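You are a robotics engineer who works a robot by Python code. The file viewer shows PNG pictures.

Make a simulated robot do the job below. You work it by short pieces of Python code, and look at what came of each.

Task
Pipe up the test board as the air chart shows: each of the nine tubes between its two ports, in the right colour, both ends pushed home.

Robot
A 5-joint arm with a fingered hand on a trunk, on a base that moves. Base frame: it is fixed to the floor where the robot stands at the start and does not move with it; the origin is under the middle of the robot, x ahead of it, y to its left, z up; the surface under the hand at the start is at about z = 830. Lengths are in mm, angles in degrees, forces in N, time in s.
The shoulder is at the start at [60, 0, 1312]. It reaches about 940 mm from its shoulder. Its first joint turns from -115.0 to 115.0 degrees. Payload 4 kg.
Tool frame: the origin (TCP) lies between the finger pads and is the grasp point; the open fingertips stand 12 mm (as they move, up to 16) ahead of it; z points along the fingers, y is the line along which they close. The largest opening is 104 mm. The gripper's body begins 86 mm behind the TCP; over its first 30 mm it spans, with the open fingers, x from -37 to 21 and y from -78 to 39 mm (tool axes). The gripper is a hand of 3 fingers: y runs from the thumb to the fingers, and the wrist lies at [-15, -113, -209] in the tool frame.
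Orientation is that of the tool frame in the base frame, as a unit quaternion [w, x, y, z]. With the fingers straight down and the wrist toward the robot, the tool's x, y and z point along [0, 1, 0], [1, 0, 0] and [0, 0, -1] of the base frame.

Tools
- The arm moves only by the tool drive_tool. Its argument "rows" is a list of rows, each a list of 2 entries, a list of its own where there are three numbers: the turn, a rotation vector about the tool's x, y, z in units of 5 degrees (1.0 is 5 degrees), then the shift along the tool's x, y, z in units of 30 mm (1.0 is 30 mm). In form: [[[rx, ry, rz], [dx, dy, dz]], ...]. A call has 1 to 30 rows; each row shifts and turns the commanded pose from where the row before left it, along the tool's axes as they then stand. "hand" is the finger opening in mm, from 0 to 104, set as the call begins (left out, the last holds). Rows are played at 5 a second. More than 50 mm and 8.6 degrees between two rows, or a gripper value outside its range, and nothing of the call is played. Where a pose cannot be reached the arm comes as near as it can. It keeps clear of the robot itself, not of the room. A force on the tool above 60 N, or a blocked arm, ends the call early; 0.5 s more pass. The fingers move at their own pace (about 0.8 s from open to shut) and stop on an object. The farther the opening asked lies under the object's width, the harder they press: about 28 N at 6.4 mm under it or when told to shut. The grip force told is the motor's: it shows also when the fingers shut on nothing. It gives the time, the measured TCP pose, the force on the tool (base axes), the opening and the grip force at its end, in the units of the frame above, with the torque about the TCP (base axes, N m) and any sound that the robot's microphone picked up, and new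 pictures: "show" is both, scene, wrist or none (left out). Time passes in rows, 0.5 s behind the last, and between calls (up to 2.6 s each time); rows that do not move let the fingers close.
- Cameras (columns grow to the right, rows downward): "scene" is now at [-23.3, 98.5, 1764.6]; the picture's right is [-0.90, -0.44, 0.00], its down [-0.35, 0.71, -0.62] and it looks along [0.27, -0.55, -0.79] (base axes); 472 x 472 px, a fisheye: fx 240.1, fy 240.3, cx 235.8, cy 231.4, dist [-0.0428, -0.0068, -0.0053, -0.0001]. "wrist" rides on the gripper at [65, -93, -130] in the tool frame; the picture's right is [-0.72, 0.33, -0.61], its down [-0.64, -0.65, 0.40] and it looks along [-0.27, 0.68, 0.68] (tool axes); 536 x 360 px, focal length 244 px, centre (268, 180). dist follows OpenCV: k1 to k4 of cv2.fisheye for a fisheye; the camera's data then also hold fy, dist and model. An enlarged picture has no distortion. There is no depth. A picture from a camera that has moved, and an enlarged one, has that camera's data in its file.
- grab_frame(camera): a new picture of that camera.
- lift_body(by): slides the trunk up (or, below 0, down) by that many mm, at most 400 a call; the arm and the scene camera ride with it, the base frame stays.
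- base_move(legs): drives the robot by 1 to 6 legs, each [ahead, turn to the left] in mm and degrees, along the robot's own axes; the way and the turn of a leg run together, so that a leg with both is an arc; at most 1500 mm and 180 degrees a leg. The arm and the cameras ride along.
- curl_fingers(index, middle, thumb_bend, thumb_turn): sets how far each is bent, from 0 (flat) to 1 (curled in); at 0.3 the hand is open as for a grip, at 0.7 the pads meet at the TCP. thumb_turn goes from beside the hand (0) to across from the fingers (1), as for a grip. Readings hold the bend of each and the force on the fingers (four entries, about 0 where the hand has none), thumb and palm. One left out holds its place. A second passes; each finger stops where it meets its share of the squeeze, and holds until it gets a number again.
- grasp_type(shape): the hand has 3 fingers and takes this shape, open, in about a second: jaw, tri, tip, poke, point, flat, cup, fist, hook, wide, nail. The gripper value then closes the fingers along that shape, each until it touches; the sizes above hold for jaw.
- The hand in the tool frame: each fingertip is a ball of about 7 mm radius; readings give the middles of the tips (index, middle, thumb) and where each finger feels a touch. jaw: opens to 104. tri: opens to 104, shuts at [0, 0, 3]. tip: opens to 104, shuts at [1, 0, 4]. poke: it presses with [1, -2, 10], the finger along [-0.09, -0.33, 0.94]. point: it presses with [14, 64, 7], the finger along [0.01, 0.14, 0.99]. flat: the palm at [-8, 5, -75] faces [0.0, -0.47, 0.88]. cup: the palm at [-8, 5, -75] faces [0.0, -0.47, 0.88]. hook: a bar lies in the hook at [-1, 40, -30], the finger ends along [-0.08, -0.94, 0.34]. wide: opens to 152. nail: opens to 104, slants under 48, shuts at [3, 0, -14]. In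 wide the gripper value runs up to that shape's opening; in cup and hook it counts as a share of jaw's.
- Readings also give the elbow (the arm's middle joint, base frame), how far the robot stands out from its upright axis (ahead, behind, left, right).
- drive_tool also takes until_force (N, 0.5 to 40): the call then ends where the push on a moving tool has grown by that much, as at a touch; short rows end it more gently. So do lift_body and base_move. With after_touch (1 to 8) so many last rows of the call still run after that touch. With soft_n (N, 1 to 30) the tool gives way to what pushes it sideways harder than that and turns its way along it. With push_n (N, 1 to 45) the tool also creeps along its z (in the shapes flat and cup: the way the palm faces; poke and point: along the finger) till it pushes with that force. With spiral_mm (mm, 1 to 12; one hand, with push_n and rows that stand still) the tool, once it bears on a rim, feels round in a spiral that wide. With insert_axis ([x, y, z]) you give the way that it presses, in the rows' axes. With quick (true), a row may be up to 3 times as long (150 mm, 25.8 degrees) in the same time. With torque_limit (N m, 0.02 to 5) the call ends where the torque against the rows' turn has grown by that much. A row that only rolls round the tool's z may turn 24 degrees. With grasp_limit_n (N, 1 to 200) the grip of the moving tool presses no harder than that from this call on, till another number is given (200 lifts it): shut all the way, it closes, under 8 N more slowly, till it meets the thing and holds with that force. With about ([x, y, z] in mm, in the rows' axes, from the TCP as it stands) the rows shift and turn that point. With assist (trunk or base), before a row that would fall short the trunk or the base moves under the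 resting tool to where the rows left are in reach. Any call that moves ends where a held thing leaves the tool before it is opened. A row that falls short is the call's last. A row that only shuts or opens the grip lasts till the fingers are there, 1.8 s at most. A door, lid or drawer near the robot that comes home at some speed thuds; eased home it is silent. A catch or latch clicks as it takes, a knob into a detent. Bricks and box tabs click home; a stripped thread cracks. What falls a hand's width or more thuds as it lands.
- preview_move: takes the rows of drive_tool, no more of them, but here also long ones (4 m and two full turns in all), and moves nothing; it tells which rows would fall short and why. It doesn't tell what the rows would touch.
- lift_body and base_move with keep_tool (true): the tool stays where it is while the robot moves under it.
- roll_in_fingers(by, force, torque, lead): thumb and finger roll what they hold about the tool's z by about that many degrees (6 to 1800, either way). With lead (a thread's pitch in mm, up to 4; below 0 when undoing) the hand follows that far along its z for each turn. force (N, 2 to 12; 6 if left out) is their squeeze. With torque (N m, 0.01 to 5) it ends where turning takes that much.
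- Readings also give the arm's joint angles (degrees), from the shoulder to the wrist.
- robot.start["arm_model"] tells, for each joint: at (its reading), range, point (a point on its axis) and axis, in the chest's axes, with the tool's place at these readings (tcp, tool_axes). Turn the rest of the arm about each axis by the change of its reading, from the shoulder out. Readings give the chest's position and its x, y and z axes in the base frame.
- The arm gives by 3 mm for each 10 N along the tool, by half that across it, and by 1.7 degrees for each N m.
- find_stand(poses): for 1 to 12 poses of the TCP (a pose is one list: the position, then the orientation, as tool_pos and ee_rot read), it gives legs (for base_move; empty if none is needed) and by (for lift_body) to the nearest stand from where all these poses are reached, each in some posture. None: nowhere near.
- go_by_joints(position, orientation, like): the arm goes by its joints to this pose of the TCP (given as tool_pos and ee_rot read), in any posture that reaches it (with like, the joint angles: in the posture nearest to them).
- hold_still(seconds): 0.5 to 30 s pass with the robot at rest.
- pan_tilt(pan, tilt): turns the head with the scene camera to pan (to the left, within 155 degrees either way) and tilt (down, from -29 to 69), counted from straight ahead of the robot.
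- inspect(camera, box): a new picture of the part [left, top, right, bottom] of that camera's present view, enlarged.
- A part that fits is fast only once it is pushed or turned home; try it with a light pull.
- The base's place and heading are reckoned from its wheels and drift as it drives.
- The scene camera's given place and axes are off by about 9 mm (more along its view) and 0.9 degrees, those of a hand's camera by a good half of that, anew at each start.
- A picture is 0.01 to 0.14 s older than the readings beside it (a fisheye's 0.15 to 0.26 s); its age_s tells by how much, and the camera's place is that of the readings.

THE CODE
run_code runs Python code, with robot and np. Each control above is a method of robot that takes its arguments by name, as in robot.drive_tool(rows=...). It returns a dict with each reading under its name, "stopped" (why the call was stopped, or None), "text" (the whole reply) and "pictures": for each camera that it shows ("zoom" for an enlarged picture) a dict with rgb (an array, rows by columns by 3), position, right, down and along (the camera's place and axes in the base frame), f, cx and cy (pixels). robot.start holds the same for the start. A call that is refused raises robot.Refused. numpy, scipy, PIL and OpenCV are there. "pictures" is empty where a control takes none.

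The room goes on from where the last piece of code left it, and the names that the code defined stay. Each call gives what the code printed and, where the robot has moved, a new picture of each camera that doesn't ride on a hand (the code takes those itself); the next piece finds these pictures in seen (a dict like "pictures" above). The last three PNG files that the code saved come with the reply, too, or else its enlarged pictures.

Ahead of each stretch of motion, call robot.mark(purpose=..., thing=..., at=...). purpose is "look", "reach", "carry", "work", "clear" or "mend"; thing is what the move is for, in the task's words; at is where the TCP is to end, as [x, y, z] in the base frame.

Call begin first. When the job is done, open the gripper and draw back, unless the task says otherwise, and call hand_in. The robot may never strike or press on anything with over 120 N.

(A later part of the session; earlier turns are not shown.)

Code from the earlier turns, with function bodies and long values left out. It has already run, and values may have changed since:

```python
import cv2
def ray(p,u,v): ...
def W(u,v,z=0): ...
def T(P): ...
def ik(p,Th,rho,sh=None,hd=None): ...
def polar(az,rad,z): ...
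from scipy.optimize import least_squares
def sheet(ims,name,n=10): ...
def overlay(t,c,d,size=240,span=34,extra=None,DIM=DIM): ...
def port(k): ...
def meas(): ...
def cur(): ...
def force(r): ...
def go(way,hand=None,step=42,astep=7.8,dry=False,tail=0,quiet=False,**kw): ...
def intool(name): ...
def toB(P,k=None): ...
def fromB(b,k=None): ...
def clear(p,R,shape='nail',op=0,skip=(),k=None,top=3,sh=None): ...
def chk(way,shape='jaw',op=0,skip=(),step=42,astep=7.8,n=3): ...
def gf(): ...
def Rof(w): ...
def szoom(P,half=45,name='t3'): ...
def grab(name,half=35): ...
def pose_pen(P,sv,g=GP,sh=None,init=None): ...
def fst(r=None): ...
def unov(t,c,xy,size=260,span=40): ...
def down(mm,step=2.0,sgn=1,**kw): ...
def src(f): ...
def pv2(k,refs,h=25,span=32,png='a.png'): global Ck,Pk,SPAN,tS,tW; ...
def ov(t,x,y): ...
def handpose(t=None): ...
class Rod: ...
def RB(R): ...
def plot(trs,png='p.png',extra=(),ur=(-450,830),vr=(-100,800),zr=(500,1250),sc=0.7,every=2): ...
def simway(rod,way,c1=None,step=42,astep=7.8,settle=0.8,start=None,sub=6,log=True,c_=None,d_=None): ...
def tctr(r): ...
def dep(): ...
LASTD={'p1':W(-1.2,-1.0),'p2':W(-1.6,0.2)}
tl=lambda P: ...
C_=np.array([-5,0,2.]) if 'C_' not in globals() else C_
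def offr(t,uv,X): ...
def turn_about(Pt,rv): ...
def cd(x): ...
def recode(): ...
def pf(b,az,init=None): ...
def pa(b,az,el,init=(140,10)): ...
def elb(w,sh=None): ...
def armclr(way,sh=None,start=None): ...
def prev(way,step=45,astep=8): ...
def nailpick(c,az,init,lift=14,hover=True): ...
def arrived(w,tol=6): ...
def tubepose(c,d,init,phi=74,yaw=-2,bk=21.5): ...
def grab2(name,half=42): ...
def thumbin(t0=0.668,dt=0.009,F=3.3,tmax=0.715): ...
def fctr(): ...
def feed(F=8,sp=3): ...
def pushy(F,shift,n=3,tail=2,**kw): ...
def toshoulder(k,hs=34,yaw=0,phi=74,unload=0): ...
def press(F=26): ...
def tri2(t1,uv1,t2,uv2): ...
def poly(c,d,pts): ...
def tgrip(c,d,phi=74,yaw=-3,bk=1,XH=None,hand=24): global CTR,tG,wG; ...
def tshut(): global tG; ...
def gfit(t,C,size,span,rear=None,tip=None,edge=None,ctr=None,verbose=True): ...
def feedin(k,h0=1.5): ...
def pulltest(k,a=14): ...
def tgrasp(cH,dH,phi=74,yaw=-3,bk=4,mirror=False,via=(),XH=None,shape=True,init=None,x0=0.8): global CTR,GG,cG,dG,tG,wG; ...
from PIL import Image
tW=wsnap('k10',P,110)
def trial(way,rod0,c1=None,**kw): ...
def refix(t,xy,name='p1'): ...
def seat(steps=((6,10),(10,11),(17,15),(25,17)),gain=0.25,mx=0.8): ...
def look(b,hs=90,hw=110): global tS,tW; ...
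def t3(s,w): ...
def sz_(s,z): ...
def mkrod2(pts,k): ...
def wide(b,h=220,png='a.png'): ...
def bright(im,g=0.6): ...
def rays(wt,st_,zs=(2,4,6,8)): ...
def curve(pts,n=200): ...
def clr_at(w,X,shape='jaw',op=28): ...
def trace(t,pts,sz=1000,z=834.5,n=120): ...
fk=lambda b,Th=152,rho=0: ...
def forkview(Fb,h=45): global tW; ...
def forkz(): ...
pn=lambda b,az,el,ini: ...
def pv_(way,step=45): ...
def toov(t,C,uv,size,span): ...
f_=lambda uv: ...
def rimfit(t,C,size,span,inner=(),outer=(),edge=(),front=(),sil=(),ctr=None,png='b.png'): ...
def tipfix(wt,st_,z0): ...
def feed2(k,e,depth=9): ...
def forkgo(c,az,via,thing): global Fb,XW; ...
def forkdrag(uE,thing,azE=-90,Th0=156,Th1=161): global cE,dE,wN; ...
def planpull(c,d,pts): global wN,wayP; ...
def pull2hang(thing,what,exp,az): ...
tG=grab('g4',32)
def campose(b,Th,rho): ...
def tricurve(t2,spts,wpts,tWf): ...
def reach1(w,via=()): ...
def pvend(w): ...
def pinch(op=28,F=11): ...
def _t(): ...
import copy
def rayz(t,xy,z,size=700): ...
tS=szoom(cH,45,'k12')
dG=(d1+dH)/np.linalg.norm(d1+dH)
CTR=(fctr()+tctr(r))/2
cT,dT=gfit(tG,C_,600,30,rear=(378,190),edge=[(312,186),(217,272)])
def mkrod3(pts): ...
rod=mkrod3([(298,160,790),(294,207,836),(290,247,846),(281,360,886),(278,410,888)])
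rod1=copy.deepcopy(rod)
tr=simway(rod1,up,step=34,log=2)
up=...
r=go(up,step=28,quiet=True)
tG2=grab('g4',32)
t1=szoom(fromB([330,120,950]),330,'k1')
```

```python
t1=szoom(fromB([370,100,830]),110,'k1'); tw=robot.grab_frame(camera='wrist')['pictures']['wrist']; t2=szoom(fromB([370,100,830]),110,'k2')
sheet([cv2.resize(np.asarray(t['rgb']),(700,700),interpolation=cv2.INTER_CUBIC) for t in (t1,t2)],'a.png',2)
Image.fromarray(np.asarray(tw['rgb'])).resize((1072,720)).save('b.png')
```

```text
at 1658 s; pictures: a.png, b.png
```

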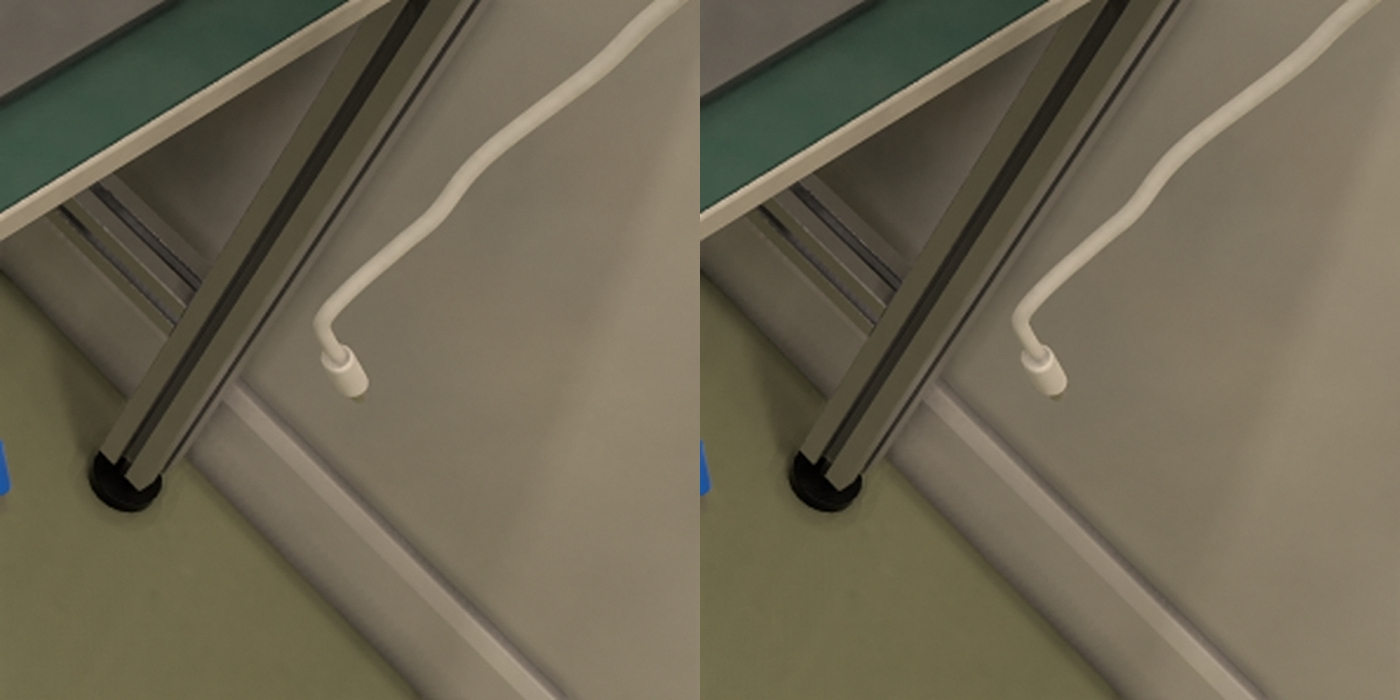

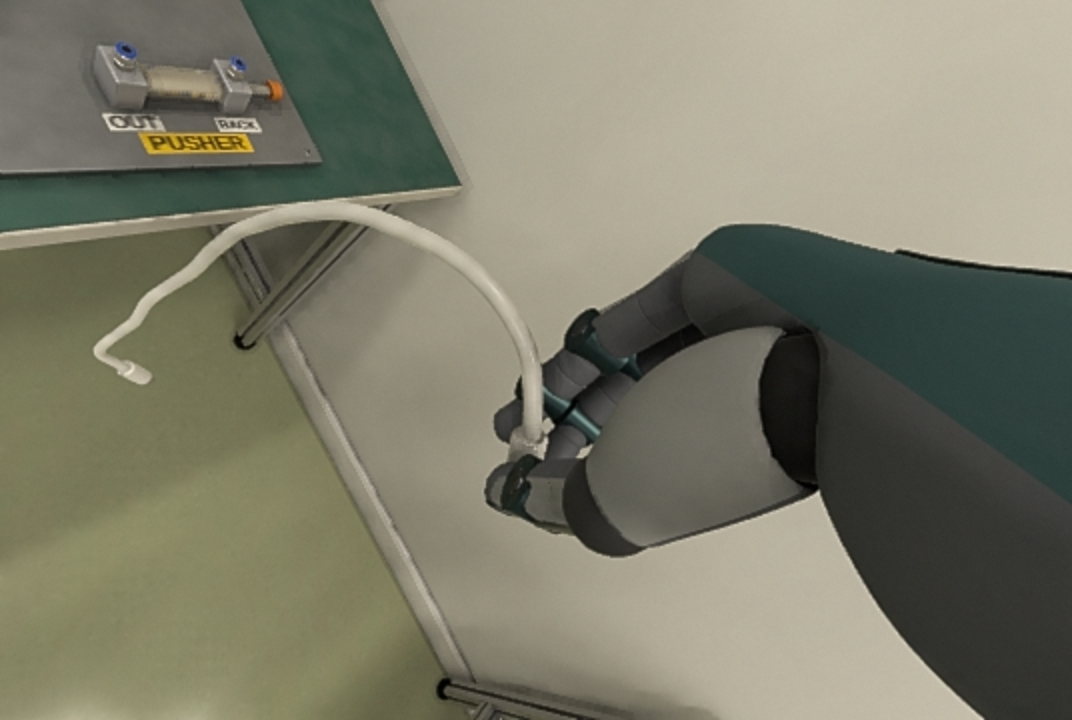

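```python
CTR=(fctr()+tctr(r))/2
cT,dT=gfit(tG2,cT,700,30,rear=(398,243),edge=[(318,235),(262,348)]); tipT=cT+26*dT
Pk=port('2B'); wp=pose_pen(Pk+[0,0,16],dT,tipT,init=(140,5)); print(toB(wp[0]).round(),wp[1:],ik(*wp).round(),clear(wp[0],Rof(wp),'jaw',4,top=4))
for name,dn in (('A',[(polar(11,500,1085),146,-13),(fromB([415,110,1045]),146,-12),(fromB([385,270,1030]),143,-2),(fromB([326,372,1003]),wp[1]+1,wp[2]-2),(wp[0]+[0,0,22]+W(6,0,0),wp[1],wp[2])]),
                ('B',[(polar(12,500,1100),144,-10),(fromB([400,110,1080]),141,0),(fromB([375,260,1050]),138,14),(fromB([326,365,1003]),wp[1]+1,wp[2]-2),(wp[0]+[0,0,22]+W(6,0,0),wp[1],wp[2])])):
    print(name); rod2=copy.deepcopy(rod1); tr=simway(rod2,dn+[wp],step=28,log=2)
```

```text
c [0.8 2.  2.5] d [-0.39 -0.16  0.91] tip [-9.3 -2.3 26.1] cost 0.3
[295. 392. 944.] (np.float64(128.7997410322744), np.float64(29.799427544828056)) [ -3.  51.  96. -18.  30.] [('thumb-1Bt', 11.3), ('thumb-1B', 13.0), ('middle-4Bt', 28.7), ('thumb-2B', 33.0)]
A
2 [ 378.  -55. 1135.] [145. -13.] end [355.  52. 746.] [-143.  -87.] pull(x,y) [45. 15.] []
4 [ 388.  -44. 1084.] [146. -13.] end [381.  64. 693.] [-141.  -89.] pull(x,y) [45. 17.] []
6 [ 403.    2. 1063.] [146. -13.] end [407. 106. 671.] [-41. -88.] pull(x,y) [44. 21.] []
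8 [ 412.   54. 1053.] [146. -12.] end [395. 166. 662.] [ 93. -90.] pull(x,y) [44. 20.] []
10 [ 415.  108. 1045.] [146. -12.] end [388. 208. 656.] [105. -87.] pull(x,y) [43. 19.] []
12 [ 412.  161. 1040.] [146. -10.] end [392. 178. 648.] [-77. -83.] pull(x,y) [43. 16.] []
14 [ 404.  214. 1036.] [145.  -7.] end [399. 166. 651.] [-72. -81.] pull(x,y) [47. 13.] []
16 [ 387.  265. 1031.] [143.  -3.] end [408. 158. 655.] [-66. -78.] pull(x,y) [57.  3.] []
18 [ 362.  312. 1023.] [138.   9.] end [414. 206. 673.] [  8. -77.] pull(x,y) [ 20. -48.] [[14.0, -29.0, -26.0], [12.0, -38.0, -24.0]]
20 [ 337.  355. 1011.] [132.  24.] end [351. 171. 697.] [-67. -77.] pull(x,y) [  5. -42.] [[15.0, -39.0, -34.0], [14.0, -44.0, -34.0]]
22 [309. 388. 982.] [129.  29.] end [352. 149. 710.] [-56. -63.] pull(x,y) [  8. -43.] [[16.0, -37.0, -38.0], [13.0, -47.0, -38.0]]
24 [295. 392. 944.] [129.  30.] end [329. 168. 696.] [-42. -72.] pull(x,y) [  5. -34.] [[19.0, -39.0, -50.0], [18.0, -44.0, -51.0]]
26 [295. 392. 944.] [129.  30.] end [318. 164. 696.] [-49. -72.] pull(x,y) [  7. -30.] [[19.0, -38.0, -51.0], [17.0, -47.0, -54.0]]
28 [295. 392. 944.] [129.  30.] end [314. 162. 696.] [-52. -71.] pull(x,y) [  7. -30.] [[19.0, -38.0, -52.0], [17.0, -47.0, -54.0]]
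B
2 [ 380.  -51. 1134.] [144. -12.] end [355.  53. 745.] [-138.  -86.] pull(x,y) [45. 14.] []
4 [ 390.  -20. 1094.] [144.  -9.] end [380.  75. 704.] [-107.  -88.] pull(x,y) [47. 16.] []
6 [ 398.   35. 1087.] [143.  -5.] end [404. 150. 702.] [ 20. -88.] pull(x,y) [45. 18.] []
8 [ 401.   90. 1083.] [141.  -1.] end [388. 203. 699.] [ 27. -90.] pull(x,y) [45. 17.] []
10 [ 398.  145. 1074.] [140.   3.] end [389. 180. 698.] [-81. -80.] pull(x,y) [42. 14.] []
12 [ 391.  200. 1064.] [139.   8.] end [392. 164. 702.] [-80. -75.] pull(x,y) [43. 13.] []
14 [ 378.  253. 1052.] [138.  13.] end [395. 150. 709.] [-79. -68.] pull(x,y) [45. 14.] []
16 [ 357.  302. 1036.] [135.  20.] end [373. 141. 714.] [-98. -64.] pull(x,y) [35. 35.] [[14.0, 15.0, -19.0], [17.0, 25.0, -19.0]]
18 [ 335.  348. 1014.] [131.  26.] end [378. 143. 713.] [-95. -65.] pull(x,y) [33. 34.] [[14.0, 15.0, -20.0], [14.0, 33.0, -23.0]]
20 [309. 386. 982.] [129.  29.] end [384. 136. 718.] [-91. -62.] pull(x,y) [40. 39.] [[14.0, 15.0, -19.0], [11.0, 38.0, -22.0]]
22 [295. 392. 944.] [129.  30.] end [388. 140. 715.] [-86. -65.] pull(x,y) [30. 35.] [[16.0, 21.0, -27.0], [11.0, 42.0, -37.0]]
24 [295. 392. 944.] [129.  30.] end [385. 138. 720.] [-90. -62.] pull(x,y) [26. 34.] [[17.0, 29.0, -32.0], [12.0, 41.0, -38.0]]
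26 [295. 392. 944.] [129.  30.] end [383. 138. 721.] [-92. -62.] pull(x,y) [26. 33.] [[16.0, 21.0, -27.0], [12.0, 41.0, -39.0]]
at 1658 s; pictures: none, as the robot has not moved
```

```python
def evalw(rod0,way,step=28,c1=None,show=False):
    r_=copy.deepcopy(rod0); tr=simway(r_,way,c1=c1,step=step,log=False); M=np.array([[-t[2][1],t[2][0]] for t in tr])
    ang=np.degrees(np.arctan2(M[:,1],M[:,0])); X=r_.x; i=np.argmin(abs(X[:,1]-207))
    print('max',np.linalg.norm(M,axis=1).max().round(),'jump',np.linalg.norm(np.diff(M,axis=0),axis=1).max().round(),'ang',ang[::2].round().astype(int).tolist(),'edge u',X[i,0].round(),'end',X[-1].round()); return tr
fin=[(fromB([326,372,1003]),wp[1]+1,wp[2]-4),(wp[0]+[0,0,22]+W(6,0,0),wp[1],wp[2]),wp]
V={'C':[(polar(14,485,1075),146,-13),(fromB([335,105,1035]),147,-13),(fromB([385,200,1030]),147,-12),(fromB([385,300,1025]),145,-4)],
   'D':[(polar(14,485,1075),146,-13),(fromB([345,110,1035]),147,-13),(fromB([365,210,1030]),147,-13),(fromB([360,305,1020]),145,-6)],
   'E':[(polar(14,485,1075),146,-13),(fromB([350,105,1035]),147,-13),(fromB([420,190,1030]),147,-13),(fromB([410,290,1025]),145,-6)],
   'F':[(polar(14,485,1075),146,-13),(fromB([325,110,1035]),150,-13),(fromB([345,210,1030]),152,-13),(fromB([345,305,1020]),148,-4)]}
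TR={}
for k,v in V.items(): print(k,end=' '); TR[k]=evalw(rod1,v+fin)
```

```text
C max 59.0 jump 26.0 ang [22, 20, 26, 27, 25, 21, 8, -6, -29, -68, -85, -80, -82, -80, -80] edge u 281.0 end [320. 159. 688.]
D max 61.0 jump 24.0 ang [22, 20, 25, 26, 24, 22, 13, -2, -28, -76, -85, -80, -79, -79, -79] edge u 290.0 end [329. 161. 693.]
E max 56.0 jump 22.0 ang [22, 20, 26, 26, 24, 17, 3, -9, -27, -59, -84, -83, -79, -78, -78] edge u 282.0 end [316. 161. 692.]
F max 59.0 jump 27.0 ang [22, 20, 26, 29, 28, 29, 23, 10, -17, -67, -87, -83, -83, -80, -80] edge u 264.0 end [294. 163. 695.]
at 1658 s; pictures: none, as the robot has not moved
```

```python
dn=[(polar(14,485,1075),146,-13),(fromB([360,105,1035]),147,-13),(fromB([425,190,1030]),147,-13),(fromB([412,290,1025]),145,-6),(fromB([345,355,1010]),135,14)]
chk(dn+fin[1:],'jaw',4,step=26); print(pv_(dn+fin[1:]))
r=go(dn,step=24,astep=6,quiet=True); print(r['stopped'],arrived(dn[-1])); fst(r); print(T(force(r)).round(1))
tG2=grab('g4',32); t1=szoom(fromB([330,300,930]),190,'k1')
sheet([overlay(tG2,cT,dT,700,30),cv2.resize(np.asarray(t1['rgb']),(700,700),interpolation=cv2.INTER_CUBIC)],'a.png',2)
```

```text
26 rows; least [(11.3, 'thumb-1Bt', 25), (13.2, 'thumb-1Bt', 24), (18.4, 'index-4Bt', 21)] IK bad [] q end [ -3.  51.  96. -18.  30.]
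(17, 'every row is in reach')
None True
t 1663.4 bend [0.7, 0.67, 0.68, 1.0] tips [[8.5, 7.2, 2.7], [-8.9, 10.2, 4.5], [0.2, -11.1, 3.4]] ff [2.9, 5.8, 6.6, 0.0] gap 3.7 grip 7.1 ([[4.6, 4.6, 2.4], [-5.9, 5.4, 7.5], [-0.1, -4.9, 3.2]], None)
[ 0.2 -0.2 -0.7]
at 1665 s; pictures: scene, a.png
```

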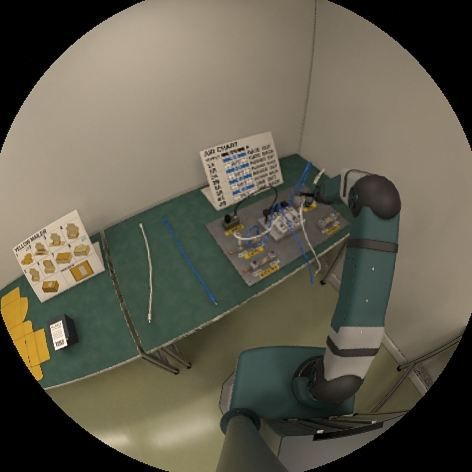

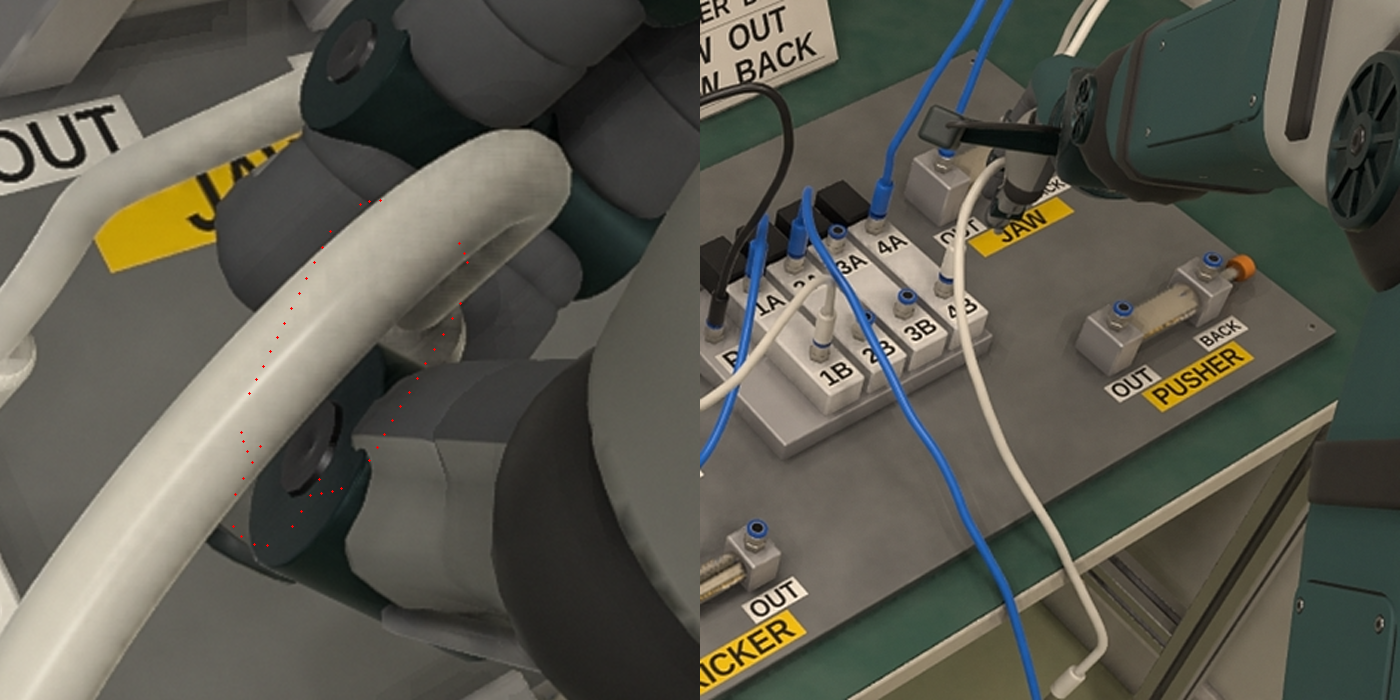

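```python
p,R=meas(); t1=szoom(p+R@tipT*0.7,35,'k1')
sheet([overlay(t1,p+R@cT,R@dT,700,32)],'a.png',1); print(toB(p).round(),cur()[1:]); print(fctr().round(1),tctr(r).round(1))
```

```text
[ 345.  355. 1011.] (np.float64(134.9965566564477), np.float64(14.078084279648161))
[-1.6  0.8  3.7] [-1.1  1.6  4.6]
at 1665 s; pictures: a.png
```

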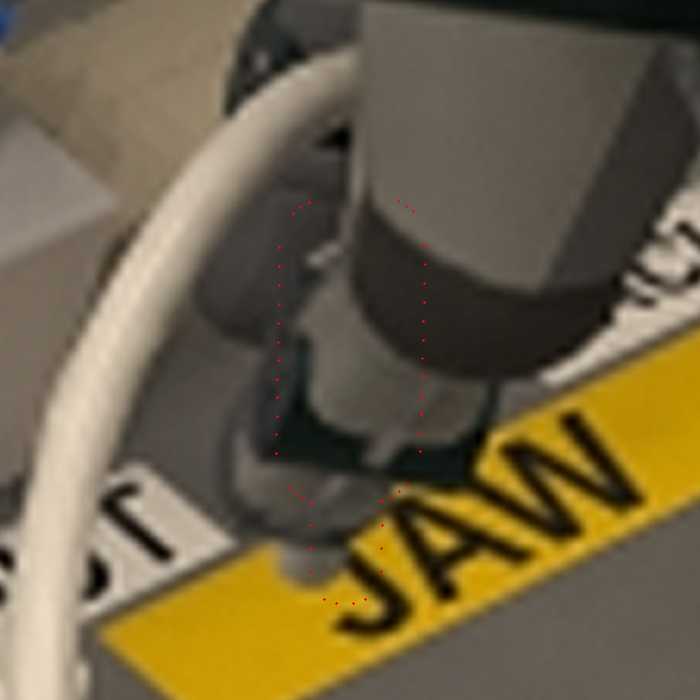

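```python
CTR=(fctr()+tctr(r))/2
dT=np.array([-0.27,-0.02,0.96]); dT/=np.linalg.norm(dT); cT=CTR-1.2*dT; tipT=cT+26*dT
wp=pose_pen(Pk+[0,0,18],dT,tipT,init=(140,15)); print(toB(wp[0]).round(),wp[1:],clear(wp[0],Rof(wp),'jaw',4,top=3))
way=[(wp[0]+W(14,-4,26),wp[1],wp[2]),wp]
r=go(way,step=16,astep=5,quiet=True); print(r['stopped'],arrived(wp)); fst(r); print(T(force(r)).round(1))
pv2('2B',['3B','3A','2B'],h=22,span=36)
```

```text
[295. 394. 948.] (np.float64(139.16371793351422), np.float64(24.454140318230326)) [('thumb-1Bt', 11.2), ('thumb-1B', 17.1), ('middle-4Bt', 23.1)]
None True
t 1666.5 bend [0.7, 0.68, 0.68, 1.0] tips [[8.1, 8.2, 3.7], [-8.3, 10.1, 4.4], [0.2, -11.1, 3.4]] ff [2.9, 6.2, 6.9, 0.0] gap 4.7 grip 6.5 ([[4.4, 4.9, 1.7], [-5.3, 6.0, 5.7], [0.2, -3.7, 2.4]], None)
[ 0.6 -0.5 -0.6]
p1 [[-0.9, 0.3], [-0.4, 0.7]]
p2 [[-1.7, 0.9], [-1.7, 0.9]]
at 1668 s; pictures: scene, a.png
```

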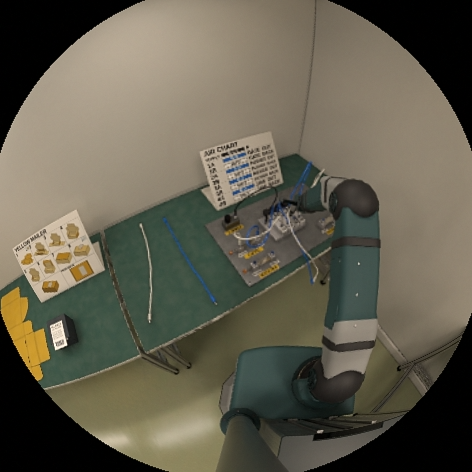

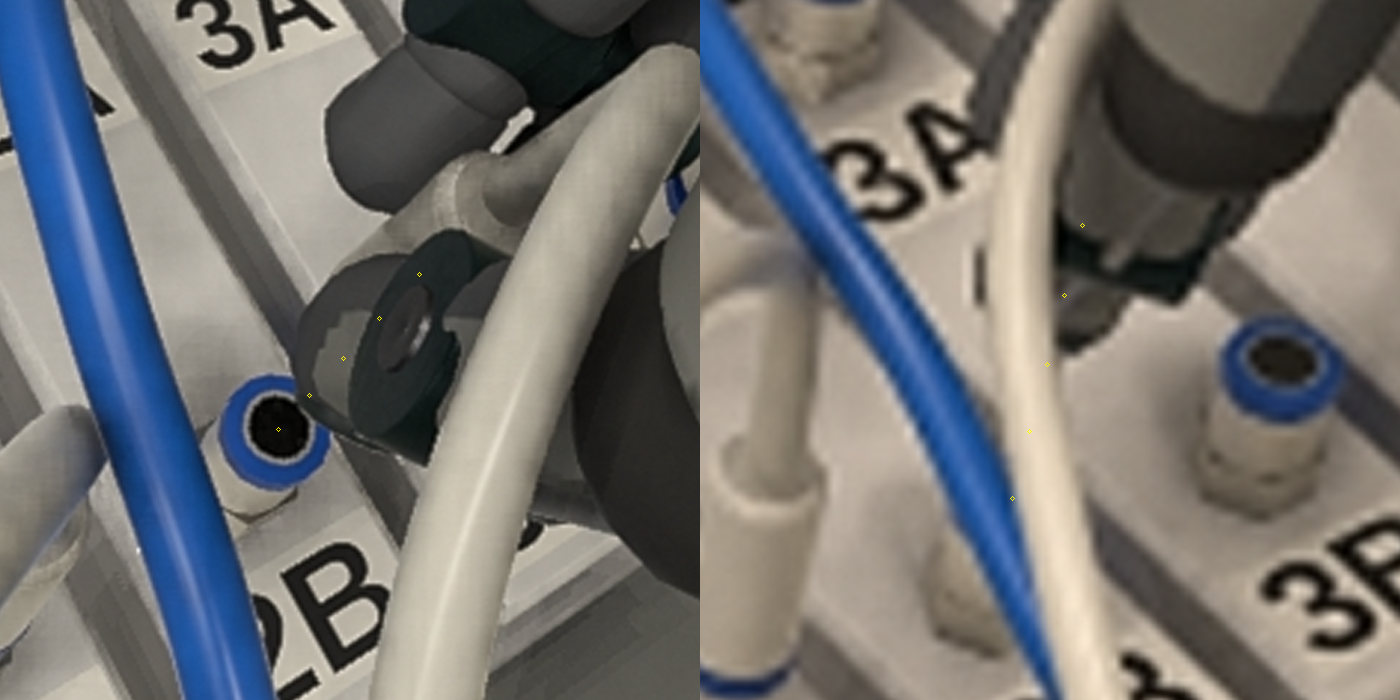

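```python
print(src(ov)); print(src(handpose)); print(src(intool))
CTR=(fctr()+tctr(r))/2; print(CTR.round(1))
ph,Rh=handpose(); q=intool('p1'); off=ph-meas()[0]; print('off',T(off).round(1))
t1c=dict(t1); t1c['position']=t1['position']-LASTD['p2']; uv1=unov(t1,p+R@np.array([0.8,2,2.5]),(305,568),700,32); p1_,R1_=p+off,R
def aim2(wrear=None,wedge=None,extra=(),wtip=None,stip=None):
    global cT,dT,tipT,ph,Rh,off
    ph,Rh=handpose(); q=intool('p1'); off=ph-meas()[0]
    def offr(t,uv,X): d=ray(t,*uv); v=X-t['position']; return v-d*(v@d)
    def cd(x): d=np.r_[x[3:5],1]; return x[:3],d/np.linalg.norm(d)
    if wedge is not None:
        n=np.cross(ray(q,*ov(tW,*wedge[0])),ray(q,*ov(tW,*wedge[1]))); n/=np.linalg.norm(n); n*=np.sign((CTR-q['position'])@n)
    def f(x):
        c,d=cd(x); v=CTR-c; r=[(v-d*(v@d))/0.7,[(c-cT)@d/2.0],(d-dT)/0.3]
        if wrear is not None: r.append(offr(q,ov(tW,*wrear),c-12.7*d)/0.7)
        if wtip is not None: r.append(offr(q,ov(tW,*wtip),c+26*d)/0.4)
        if stip is not None: r.append(offr(tS,ov(tS,*stip),ph+Rh@(c+26*d))/0.4)
        if wedge is not None: r.append([((c+s*d-q['position'])@n-6)/0.3 for s in (-10,10)])
        for t_,uv,pp,RR,sg in extra: r.append(offr(t_,uv,pp+RR@(c+26*d))/sg)
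        return np.concatenate(r)
    s=least_squares(f,np.r_[cT,dT[:2]/dT[2]]); c,d=cd(s.x)
    print('cT',c.round(1),'dT',d.round(2),'tip-port',T(ph+Rh@(c+26*d)-Pk).round(1),'lean',T(Rh@d).round(2),'cost %.1f'%s.cost)
    sheet([overlay(x,ph+Rh@c,Rh@d,600,30) for x in (tW,tS)],'b.png',2); return c,d
ca,da=aim2((492,188),[(432,178),(347,256)])
cb,db=aim2((492,188),[(432,178),(347,256)],[(t1c,uv1,p1_,R1_,0.8)])
```

```text
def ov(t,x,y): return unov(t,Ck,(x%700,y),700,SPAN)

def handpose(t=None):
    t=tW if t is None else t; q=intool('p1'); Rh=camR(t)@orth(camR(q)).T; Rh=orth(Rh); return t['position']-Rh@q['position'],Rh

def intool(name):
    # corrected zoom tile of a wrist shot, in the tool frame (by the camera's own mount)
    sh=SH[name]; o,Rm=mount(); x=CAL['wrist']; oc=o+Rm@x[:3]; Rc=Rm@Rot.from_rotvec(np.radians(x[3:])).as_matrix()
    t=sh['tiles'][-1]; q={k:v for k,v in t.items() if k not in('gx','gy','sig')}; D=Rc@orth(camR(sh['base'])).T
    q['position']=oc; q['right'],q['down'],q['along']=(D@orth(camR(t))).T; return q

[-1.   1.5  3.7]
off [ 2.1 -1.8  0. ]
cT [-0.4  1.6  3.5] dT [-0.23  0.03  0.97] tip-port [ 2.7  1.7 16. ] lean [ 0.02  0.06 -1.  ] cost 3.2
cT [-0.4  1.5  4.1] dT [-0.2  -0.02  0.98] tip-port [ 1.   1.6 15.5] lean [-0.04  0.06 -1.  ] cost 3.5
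at 1668 s; pictures: b.png
```

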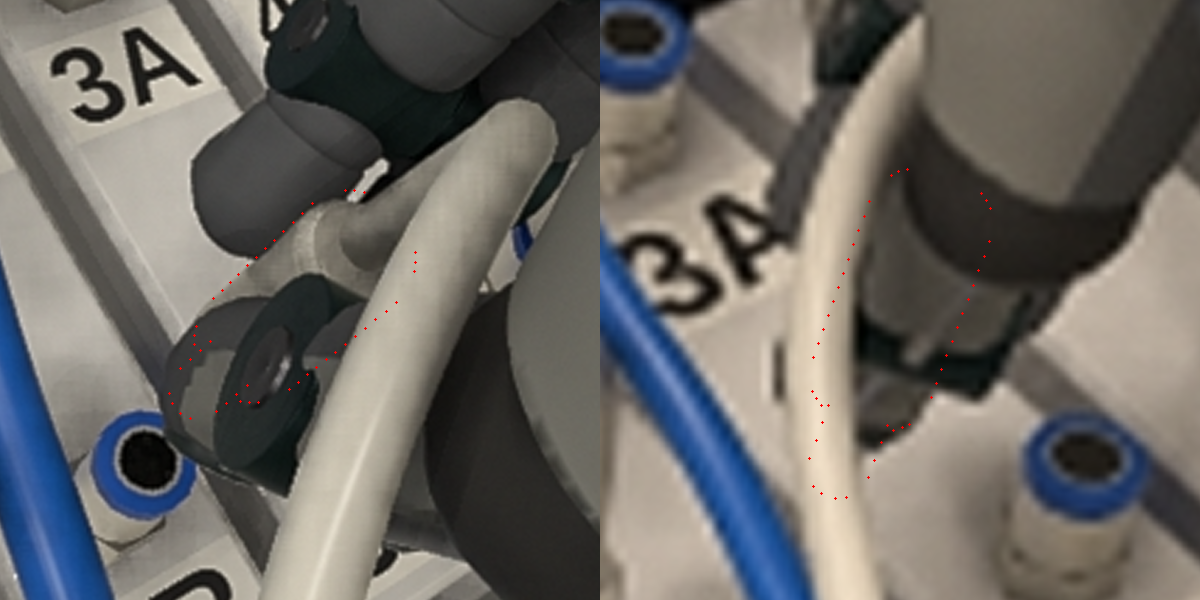

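```python
cT=cb; dT=np.array([-0.165,-0.03,0.985]); dT/=np.linalg.norm(dT); tipT=cT+26*dT
print(T(ph+Rh@tipT-Pk).round(1))
wp=pose_pen(Pk-off+[0,0,3.5],dT,tipT,init=cur()[1:]); print(wp[1:],clear(wp[0],Rof(wp),'jaw',4,top=3))
robot.mark(purpose='carry',thing='white tube for 2B - PUSHER BACK, first end',at=[float(x) for x in wp[0].round()])
r=go([wp],step=6,astep=2.5,quiet=True); fst(r); print(T(force(r)).round(1),dep())
pv2('2B',['3B','3A'],h=10,span=26)
```

```text
[ 0.4  2.4 15.6]
(np.float64(140.28496227892265), np.float64(14.977627124888826)) [('thumb-1B', 8.8), ('thumb-1Bt', 10.9), ('middle-2B', 23.6)]
t 1670.2 bend [0.7, 0.67, 0.69, 1.0] tips [[8.1, 8.2, 3.7], [-8.6, 9.5, 5.1], [-0.7, -9.0, 3.4]] ff [2.7, 5.7, 6.8, 0.0] gap 4.4 grip 7.0 ([[4.2, 5.2, 4.2], [-5.3, 6.1, 5.4], [-0.3, -3.8, 2.8]], None)
[ 0.1 -0.4  0.2] [ 0.3 -1.2  4.3]
p1 []
p2 [[-1.8, 0.9], [-1.8, 0.9]]
at 1672 s; pictures: scene, a.png
```

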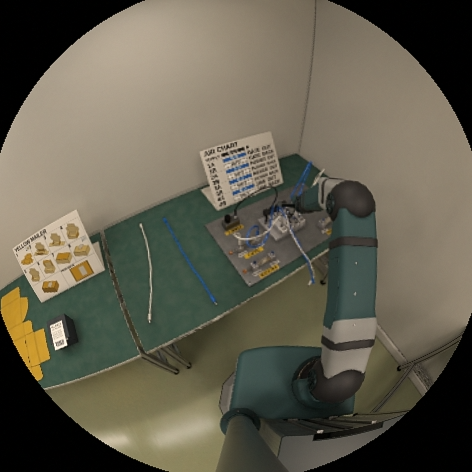

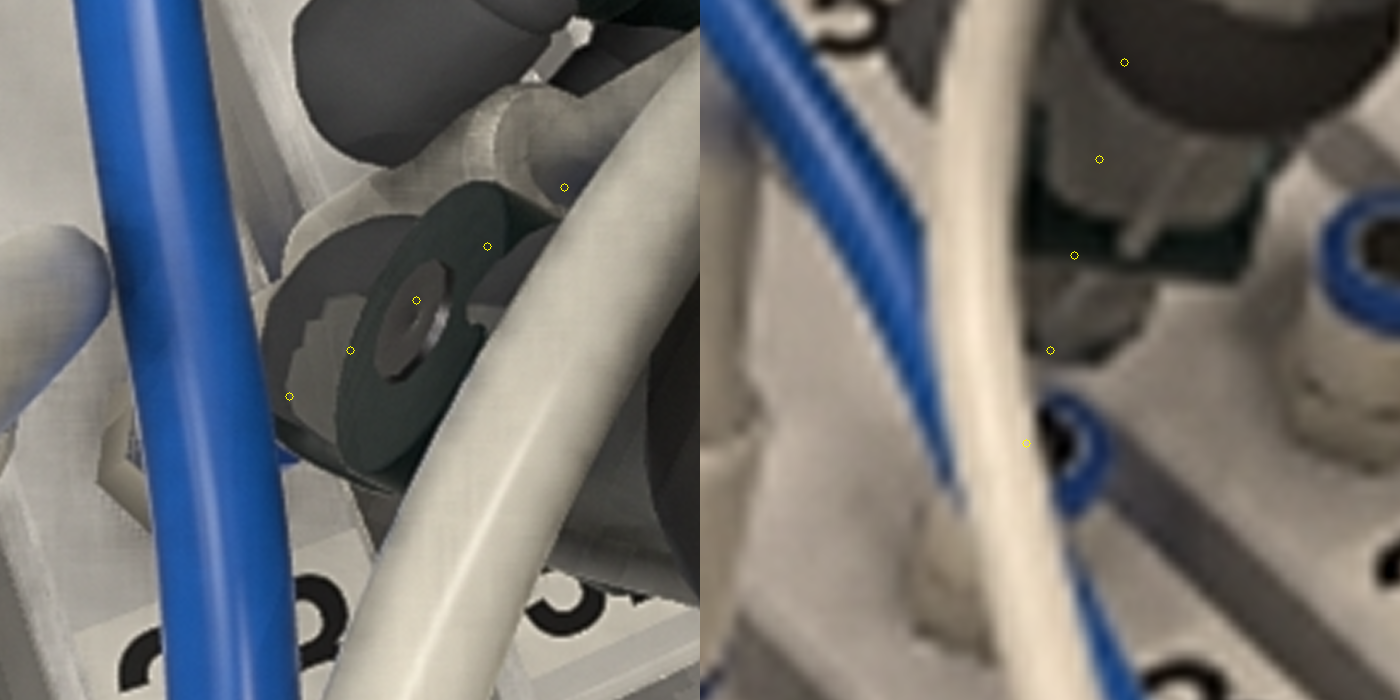

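```python
CTR=(fctr()+tctr(r))/2; print(CTR.round(1))
ca,da=aim2((548,145),[(470,112),(315,203)]); print(T(off).round(1))
sheet([bright(overlay(tW,Pk+[0,0,12],None,700,18)) if 0 else overlay(tW,Pk+W(-3,3,10),None,700,16),overlay(tS,Pk+W(-3,3,6),None,700,16)],'c.png',2)
```

```text
[-0.9  2.   4.1]
cT [-0.6  2.2  4.5] dT [-0.1   0.04  0.99] tip-port [-1.5  4.3  4.8] lean [ 0.02  0.09 -1.  ] cost 2.9
[-0.7  1.   0.8]
at 1672 s; pictures: b.png, c.png
```

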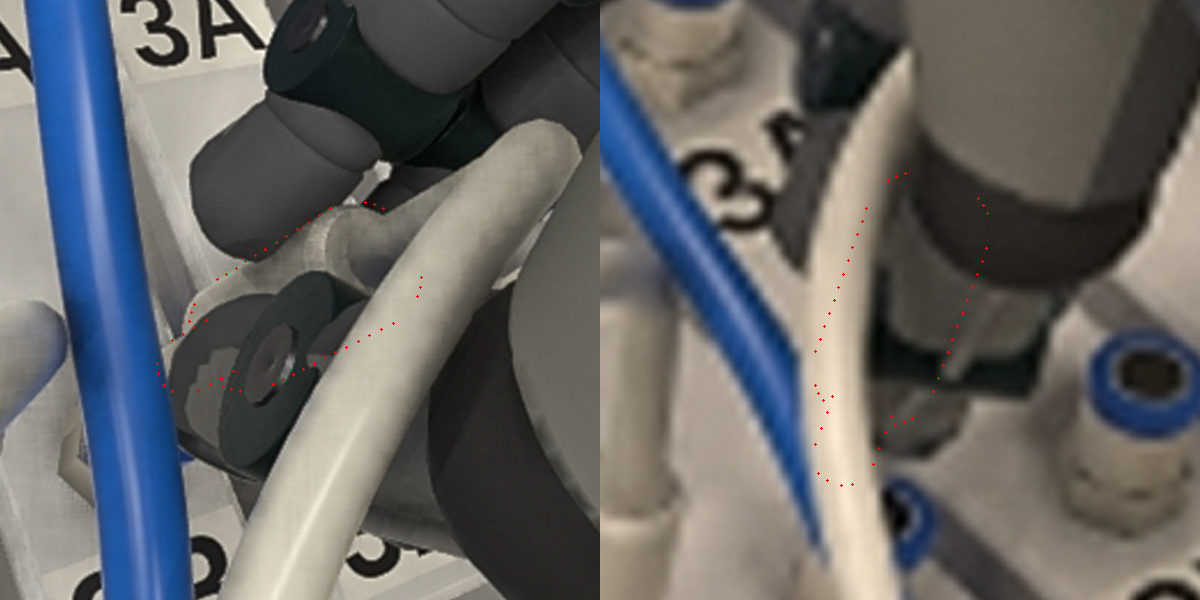

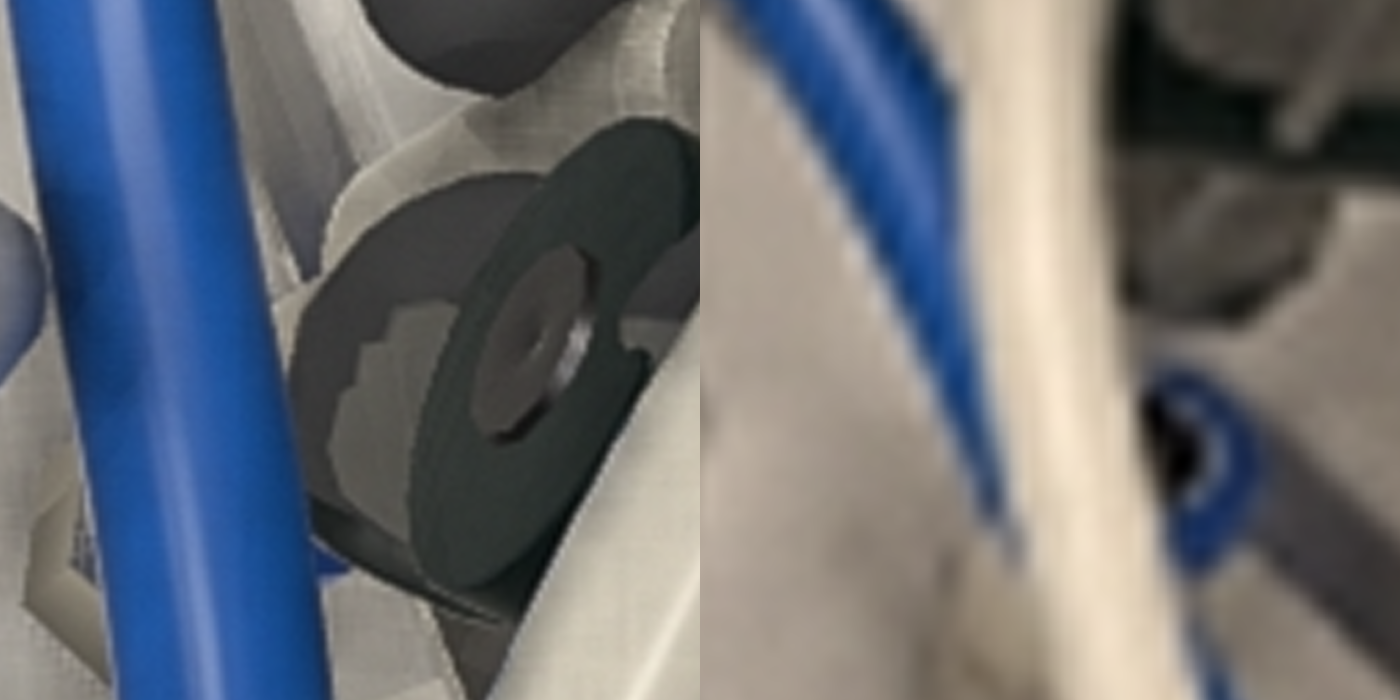

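```python
cT,dT=ca,da; tipT=cT+26*dT
p0,th,rh=cur(); r=go([(p0-W(-1.6,3.9,2.0),th,rh)],step=3,quiet=True); fst(r); print(T(force(r)).round(1),dep())
pv2('2B',['3B','3A'],h=10,span=26)
```

```text
t 1675.5 bend [0.7, 0.67, 0.69, 1.0] tips [[8.1, 8.2, 3.7], [-8.6, 9.5, 5.1], [-0.7, -9.0, 3.4]] ff [3.1, 5.6, 6.2, 0.1] gap 4.4 grip 6.8 ([[4.1, 5.0, 3.0], [-5.9, 6.0, 4.6], [0.6, -2.6, 3.0]], None)
[ 0.5 -0.3  0.6] [-0.1  1.5  3.1]
p1 []
p2 [[-1.8, 0.9]]
at 1677 s; pictures: scene, a.png
```

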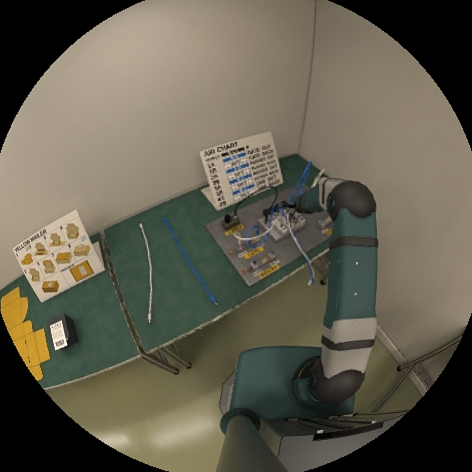

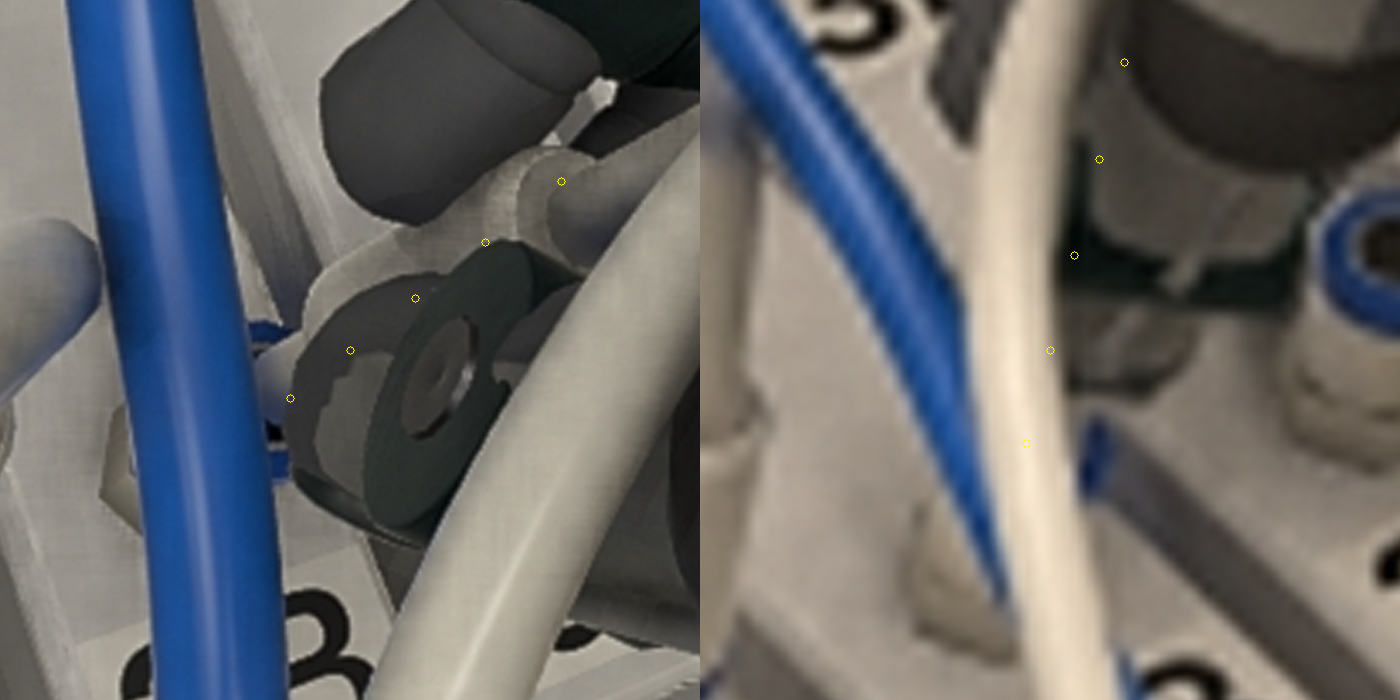

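```python
e=tipfix((294,380),(1030,415),dep()[2])
r=feed2('2B',e)
pv2('2B',['3B','3A'],h=10,span=26)
```

```text
tip [-0.5  0.4  2.9] cost 1.2
[ 0.5  1.6 -1.6] [-0.7  0.3  0. ] stopped in row 4: the force on the tool changed by as much as was asked; the commanded pose now lies on the row's line, as far along as the tool got
t 1679.8 bend [0.7, 0.67, 0.69, 1.0] tips [[8.1, 8.2, 3.7], [-8.6, 9.5, 5.1], [-0.7, -9.0, 3.4]] ff [3.9, 5.6, 6.6, 0.0] gap 3.9 grip 7.0 ([[3.3, 5.5, 2.8], [-5.1, 7.3, 5.5], [0.0, -3.0, 3.0]], "stopped in row 4: the force on the tool changed by as much as was asked; the commanded pose now lies on the row's line, as far along as the tool got")
p1 []
p2 [[-1.9, 0.7]]
at 1680 s; pictures: scene, a.png
```

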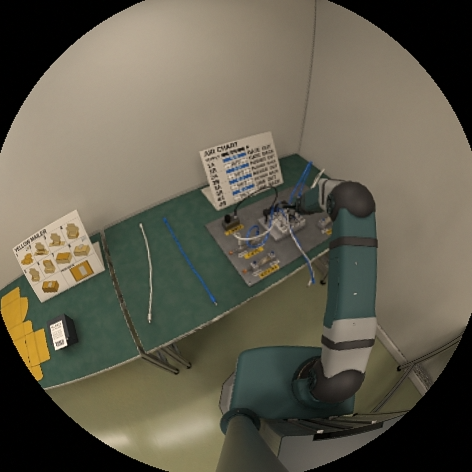

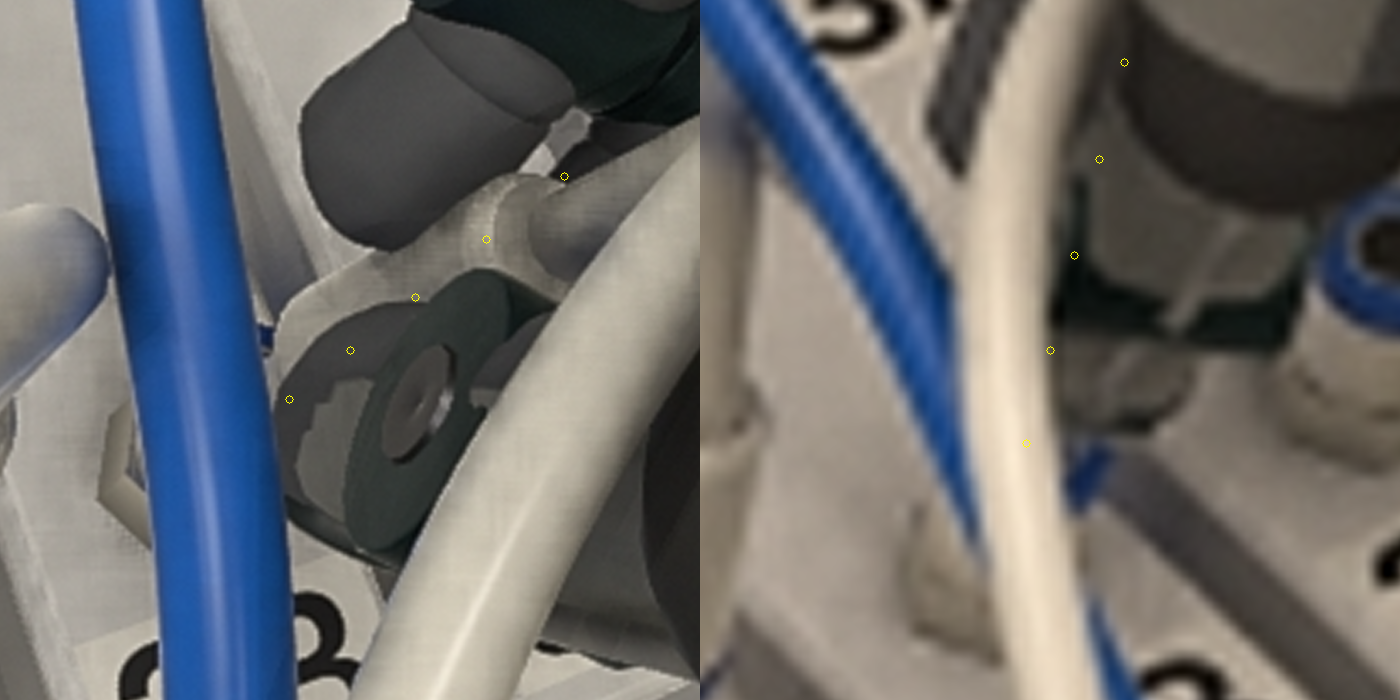

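```python
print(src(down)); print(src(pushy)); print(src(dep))
r=down(6,1.5,until_force=3.0); print(dep(),T(force(r)).round(1),r['stopped']); fst(r)
pv2('2B',['3B','3A'],h=10,span=26)
```

```text
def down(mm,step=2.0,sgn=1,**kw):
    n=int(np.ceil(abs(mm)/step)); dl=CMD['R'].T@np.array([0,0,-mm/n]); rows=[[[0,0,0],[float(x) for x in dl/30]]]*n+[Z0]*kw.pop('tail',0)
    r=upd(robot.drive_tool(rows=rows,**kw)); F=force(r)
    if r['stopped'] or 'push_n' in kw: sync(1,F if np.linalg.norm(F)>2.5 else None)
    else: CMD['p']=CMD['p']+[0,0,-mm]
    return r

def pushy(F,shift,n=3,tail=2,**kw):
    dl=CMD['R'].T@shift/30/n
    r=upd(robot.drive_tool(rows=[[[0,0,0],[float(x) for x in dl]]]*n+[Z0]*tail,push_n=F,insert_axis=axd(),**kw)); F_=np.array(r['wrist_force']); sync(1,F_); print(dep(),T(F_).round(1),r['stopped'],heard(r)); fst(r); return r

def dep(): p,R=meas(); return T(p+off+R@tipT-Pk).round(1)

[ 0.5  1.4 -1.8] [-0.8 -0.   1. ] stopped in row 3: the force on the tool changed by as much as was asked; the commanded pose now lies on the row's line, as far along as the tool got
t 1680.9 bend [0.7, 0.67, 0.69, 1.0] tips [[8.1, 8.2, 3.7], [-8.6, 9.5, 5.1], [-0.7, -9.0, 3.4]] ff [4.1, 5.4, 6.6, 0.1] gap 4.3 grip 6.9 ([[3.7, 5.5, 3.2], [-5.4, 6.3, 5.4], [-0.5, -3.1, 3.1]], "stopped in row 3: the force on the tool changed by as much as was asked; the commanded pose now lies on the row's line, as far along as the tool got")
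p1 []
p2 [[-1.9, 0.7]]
at 1681 s; pictures: scene, a.png
```

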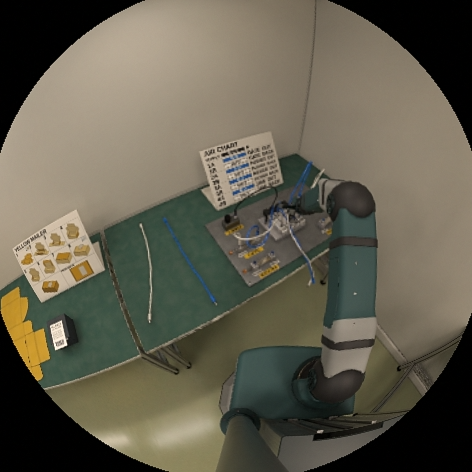

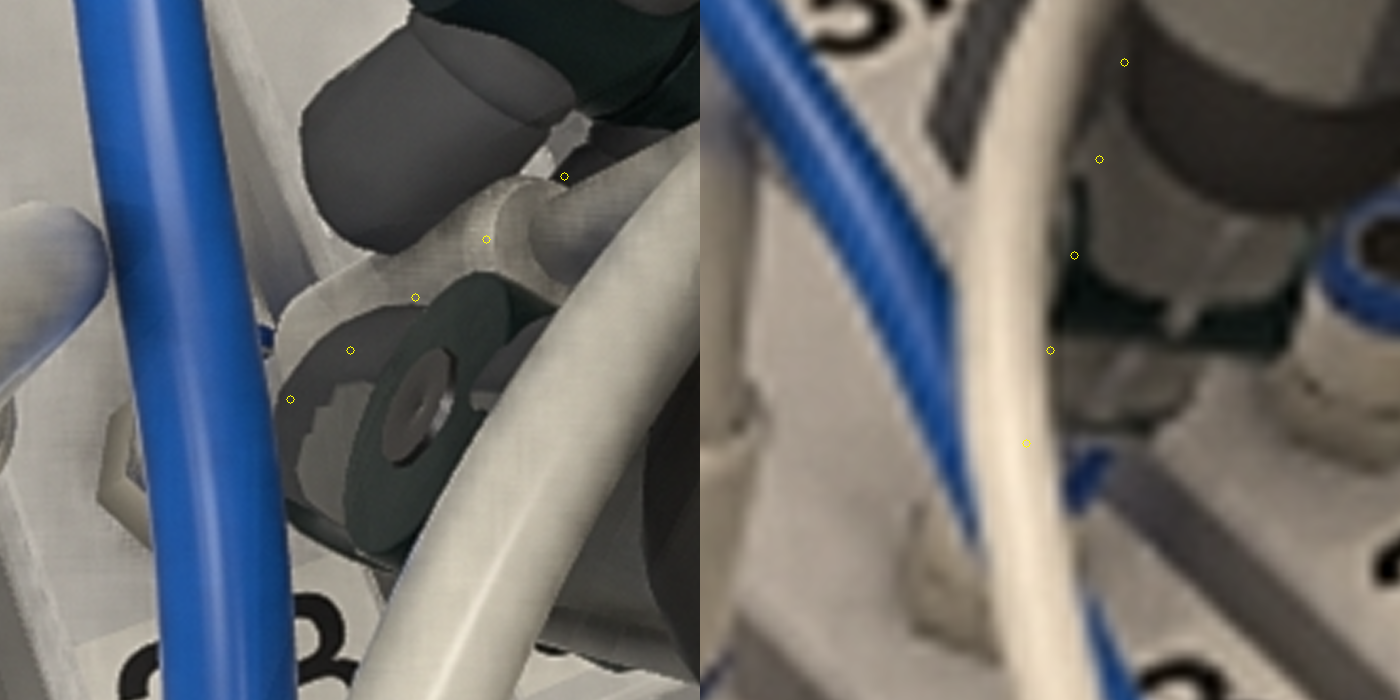

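```python
r=pushy(6,W(-0.2,0,0),n=2,tail=3,grasp_limit_n=10)
pv2('2B',['3B','3A'],h=10,span=26)
```

```text
[ 0.4  0.6 -2.8] [ 0.  -1.1  5.1] None []
t 1682.1 bend [0.7, 0.67, 0.69, 1.0] tips [[8.1, 8.2, 3.7], [-8.2, 10.3, 4.9], [-0.7, -9.0, 3.4]] ff [6.1, 9.3, 10.1, 0.0] gap 2.6 grip 10.0 ([[3.9, 5.9, 2.0], [-4.5, 7.2, 6.7], [0.1, -2.9, 3.0]], None)
p1 []
p2 [[-1.8, 0.7]]
at 1682 s; pictures: scene, a.png
```

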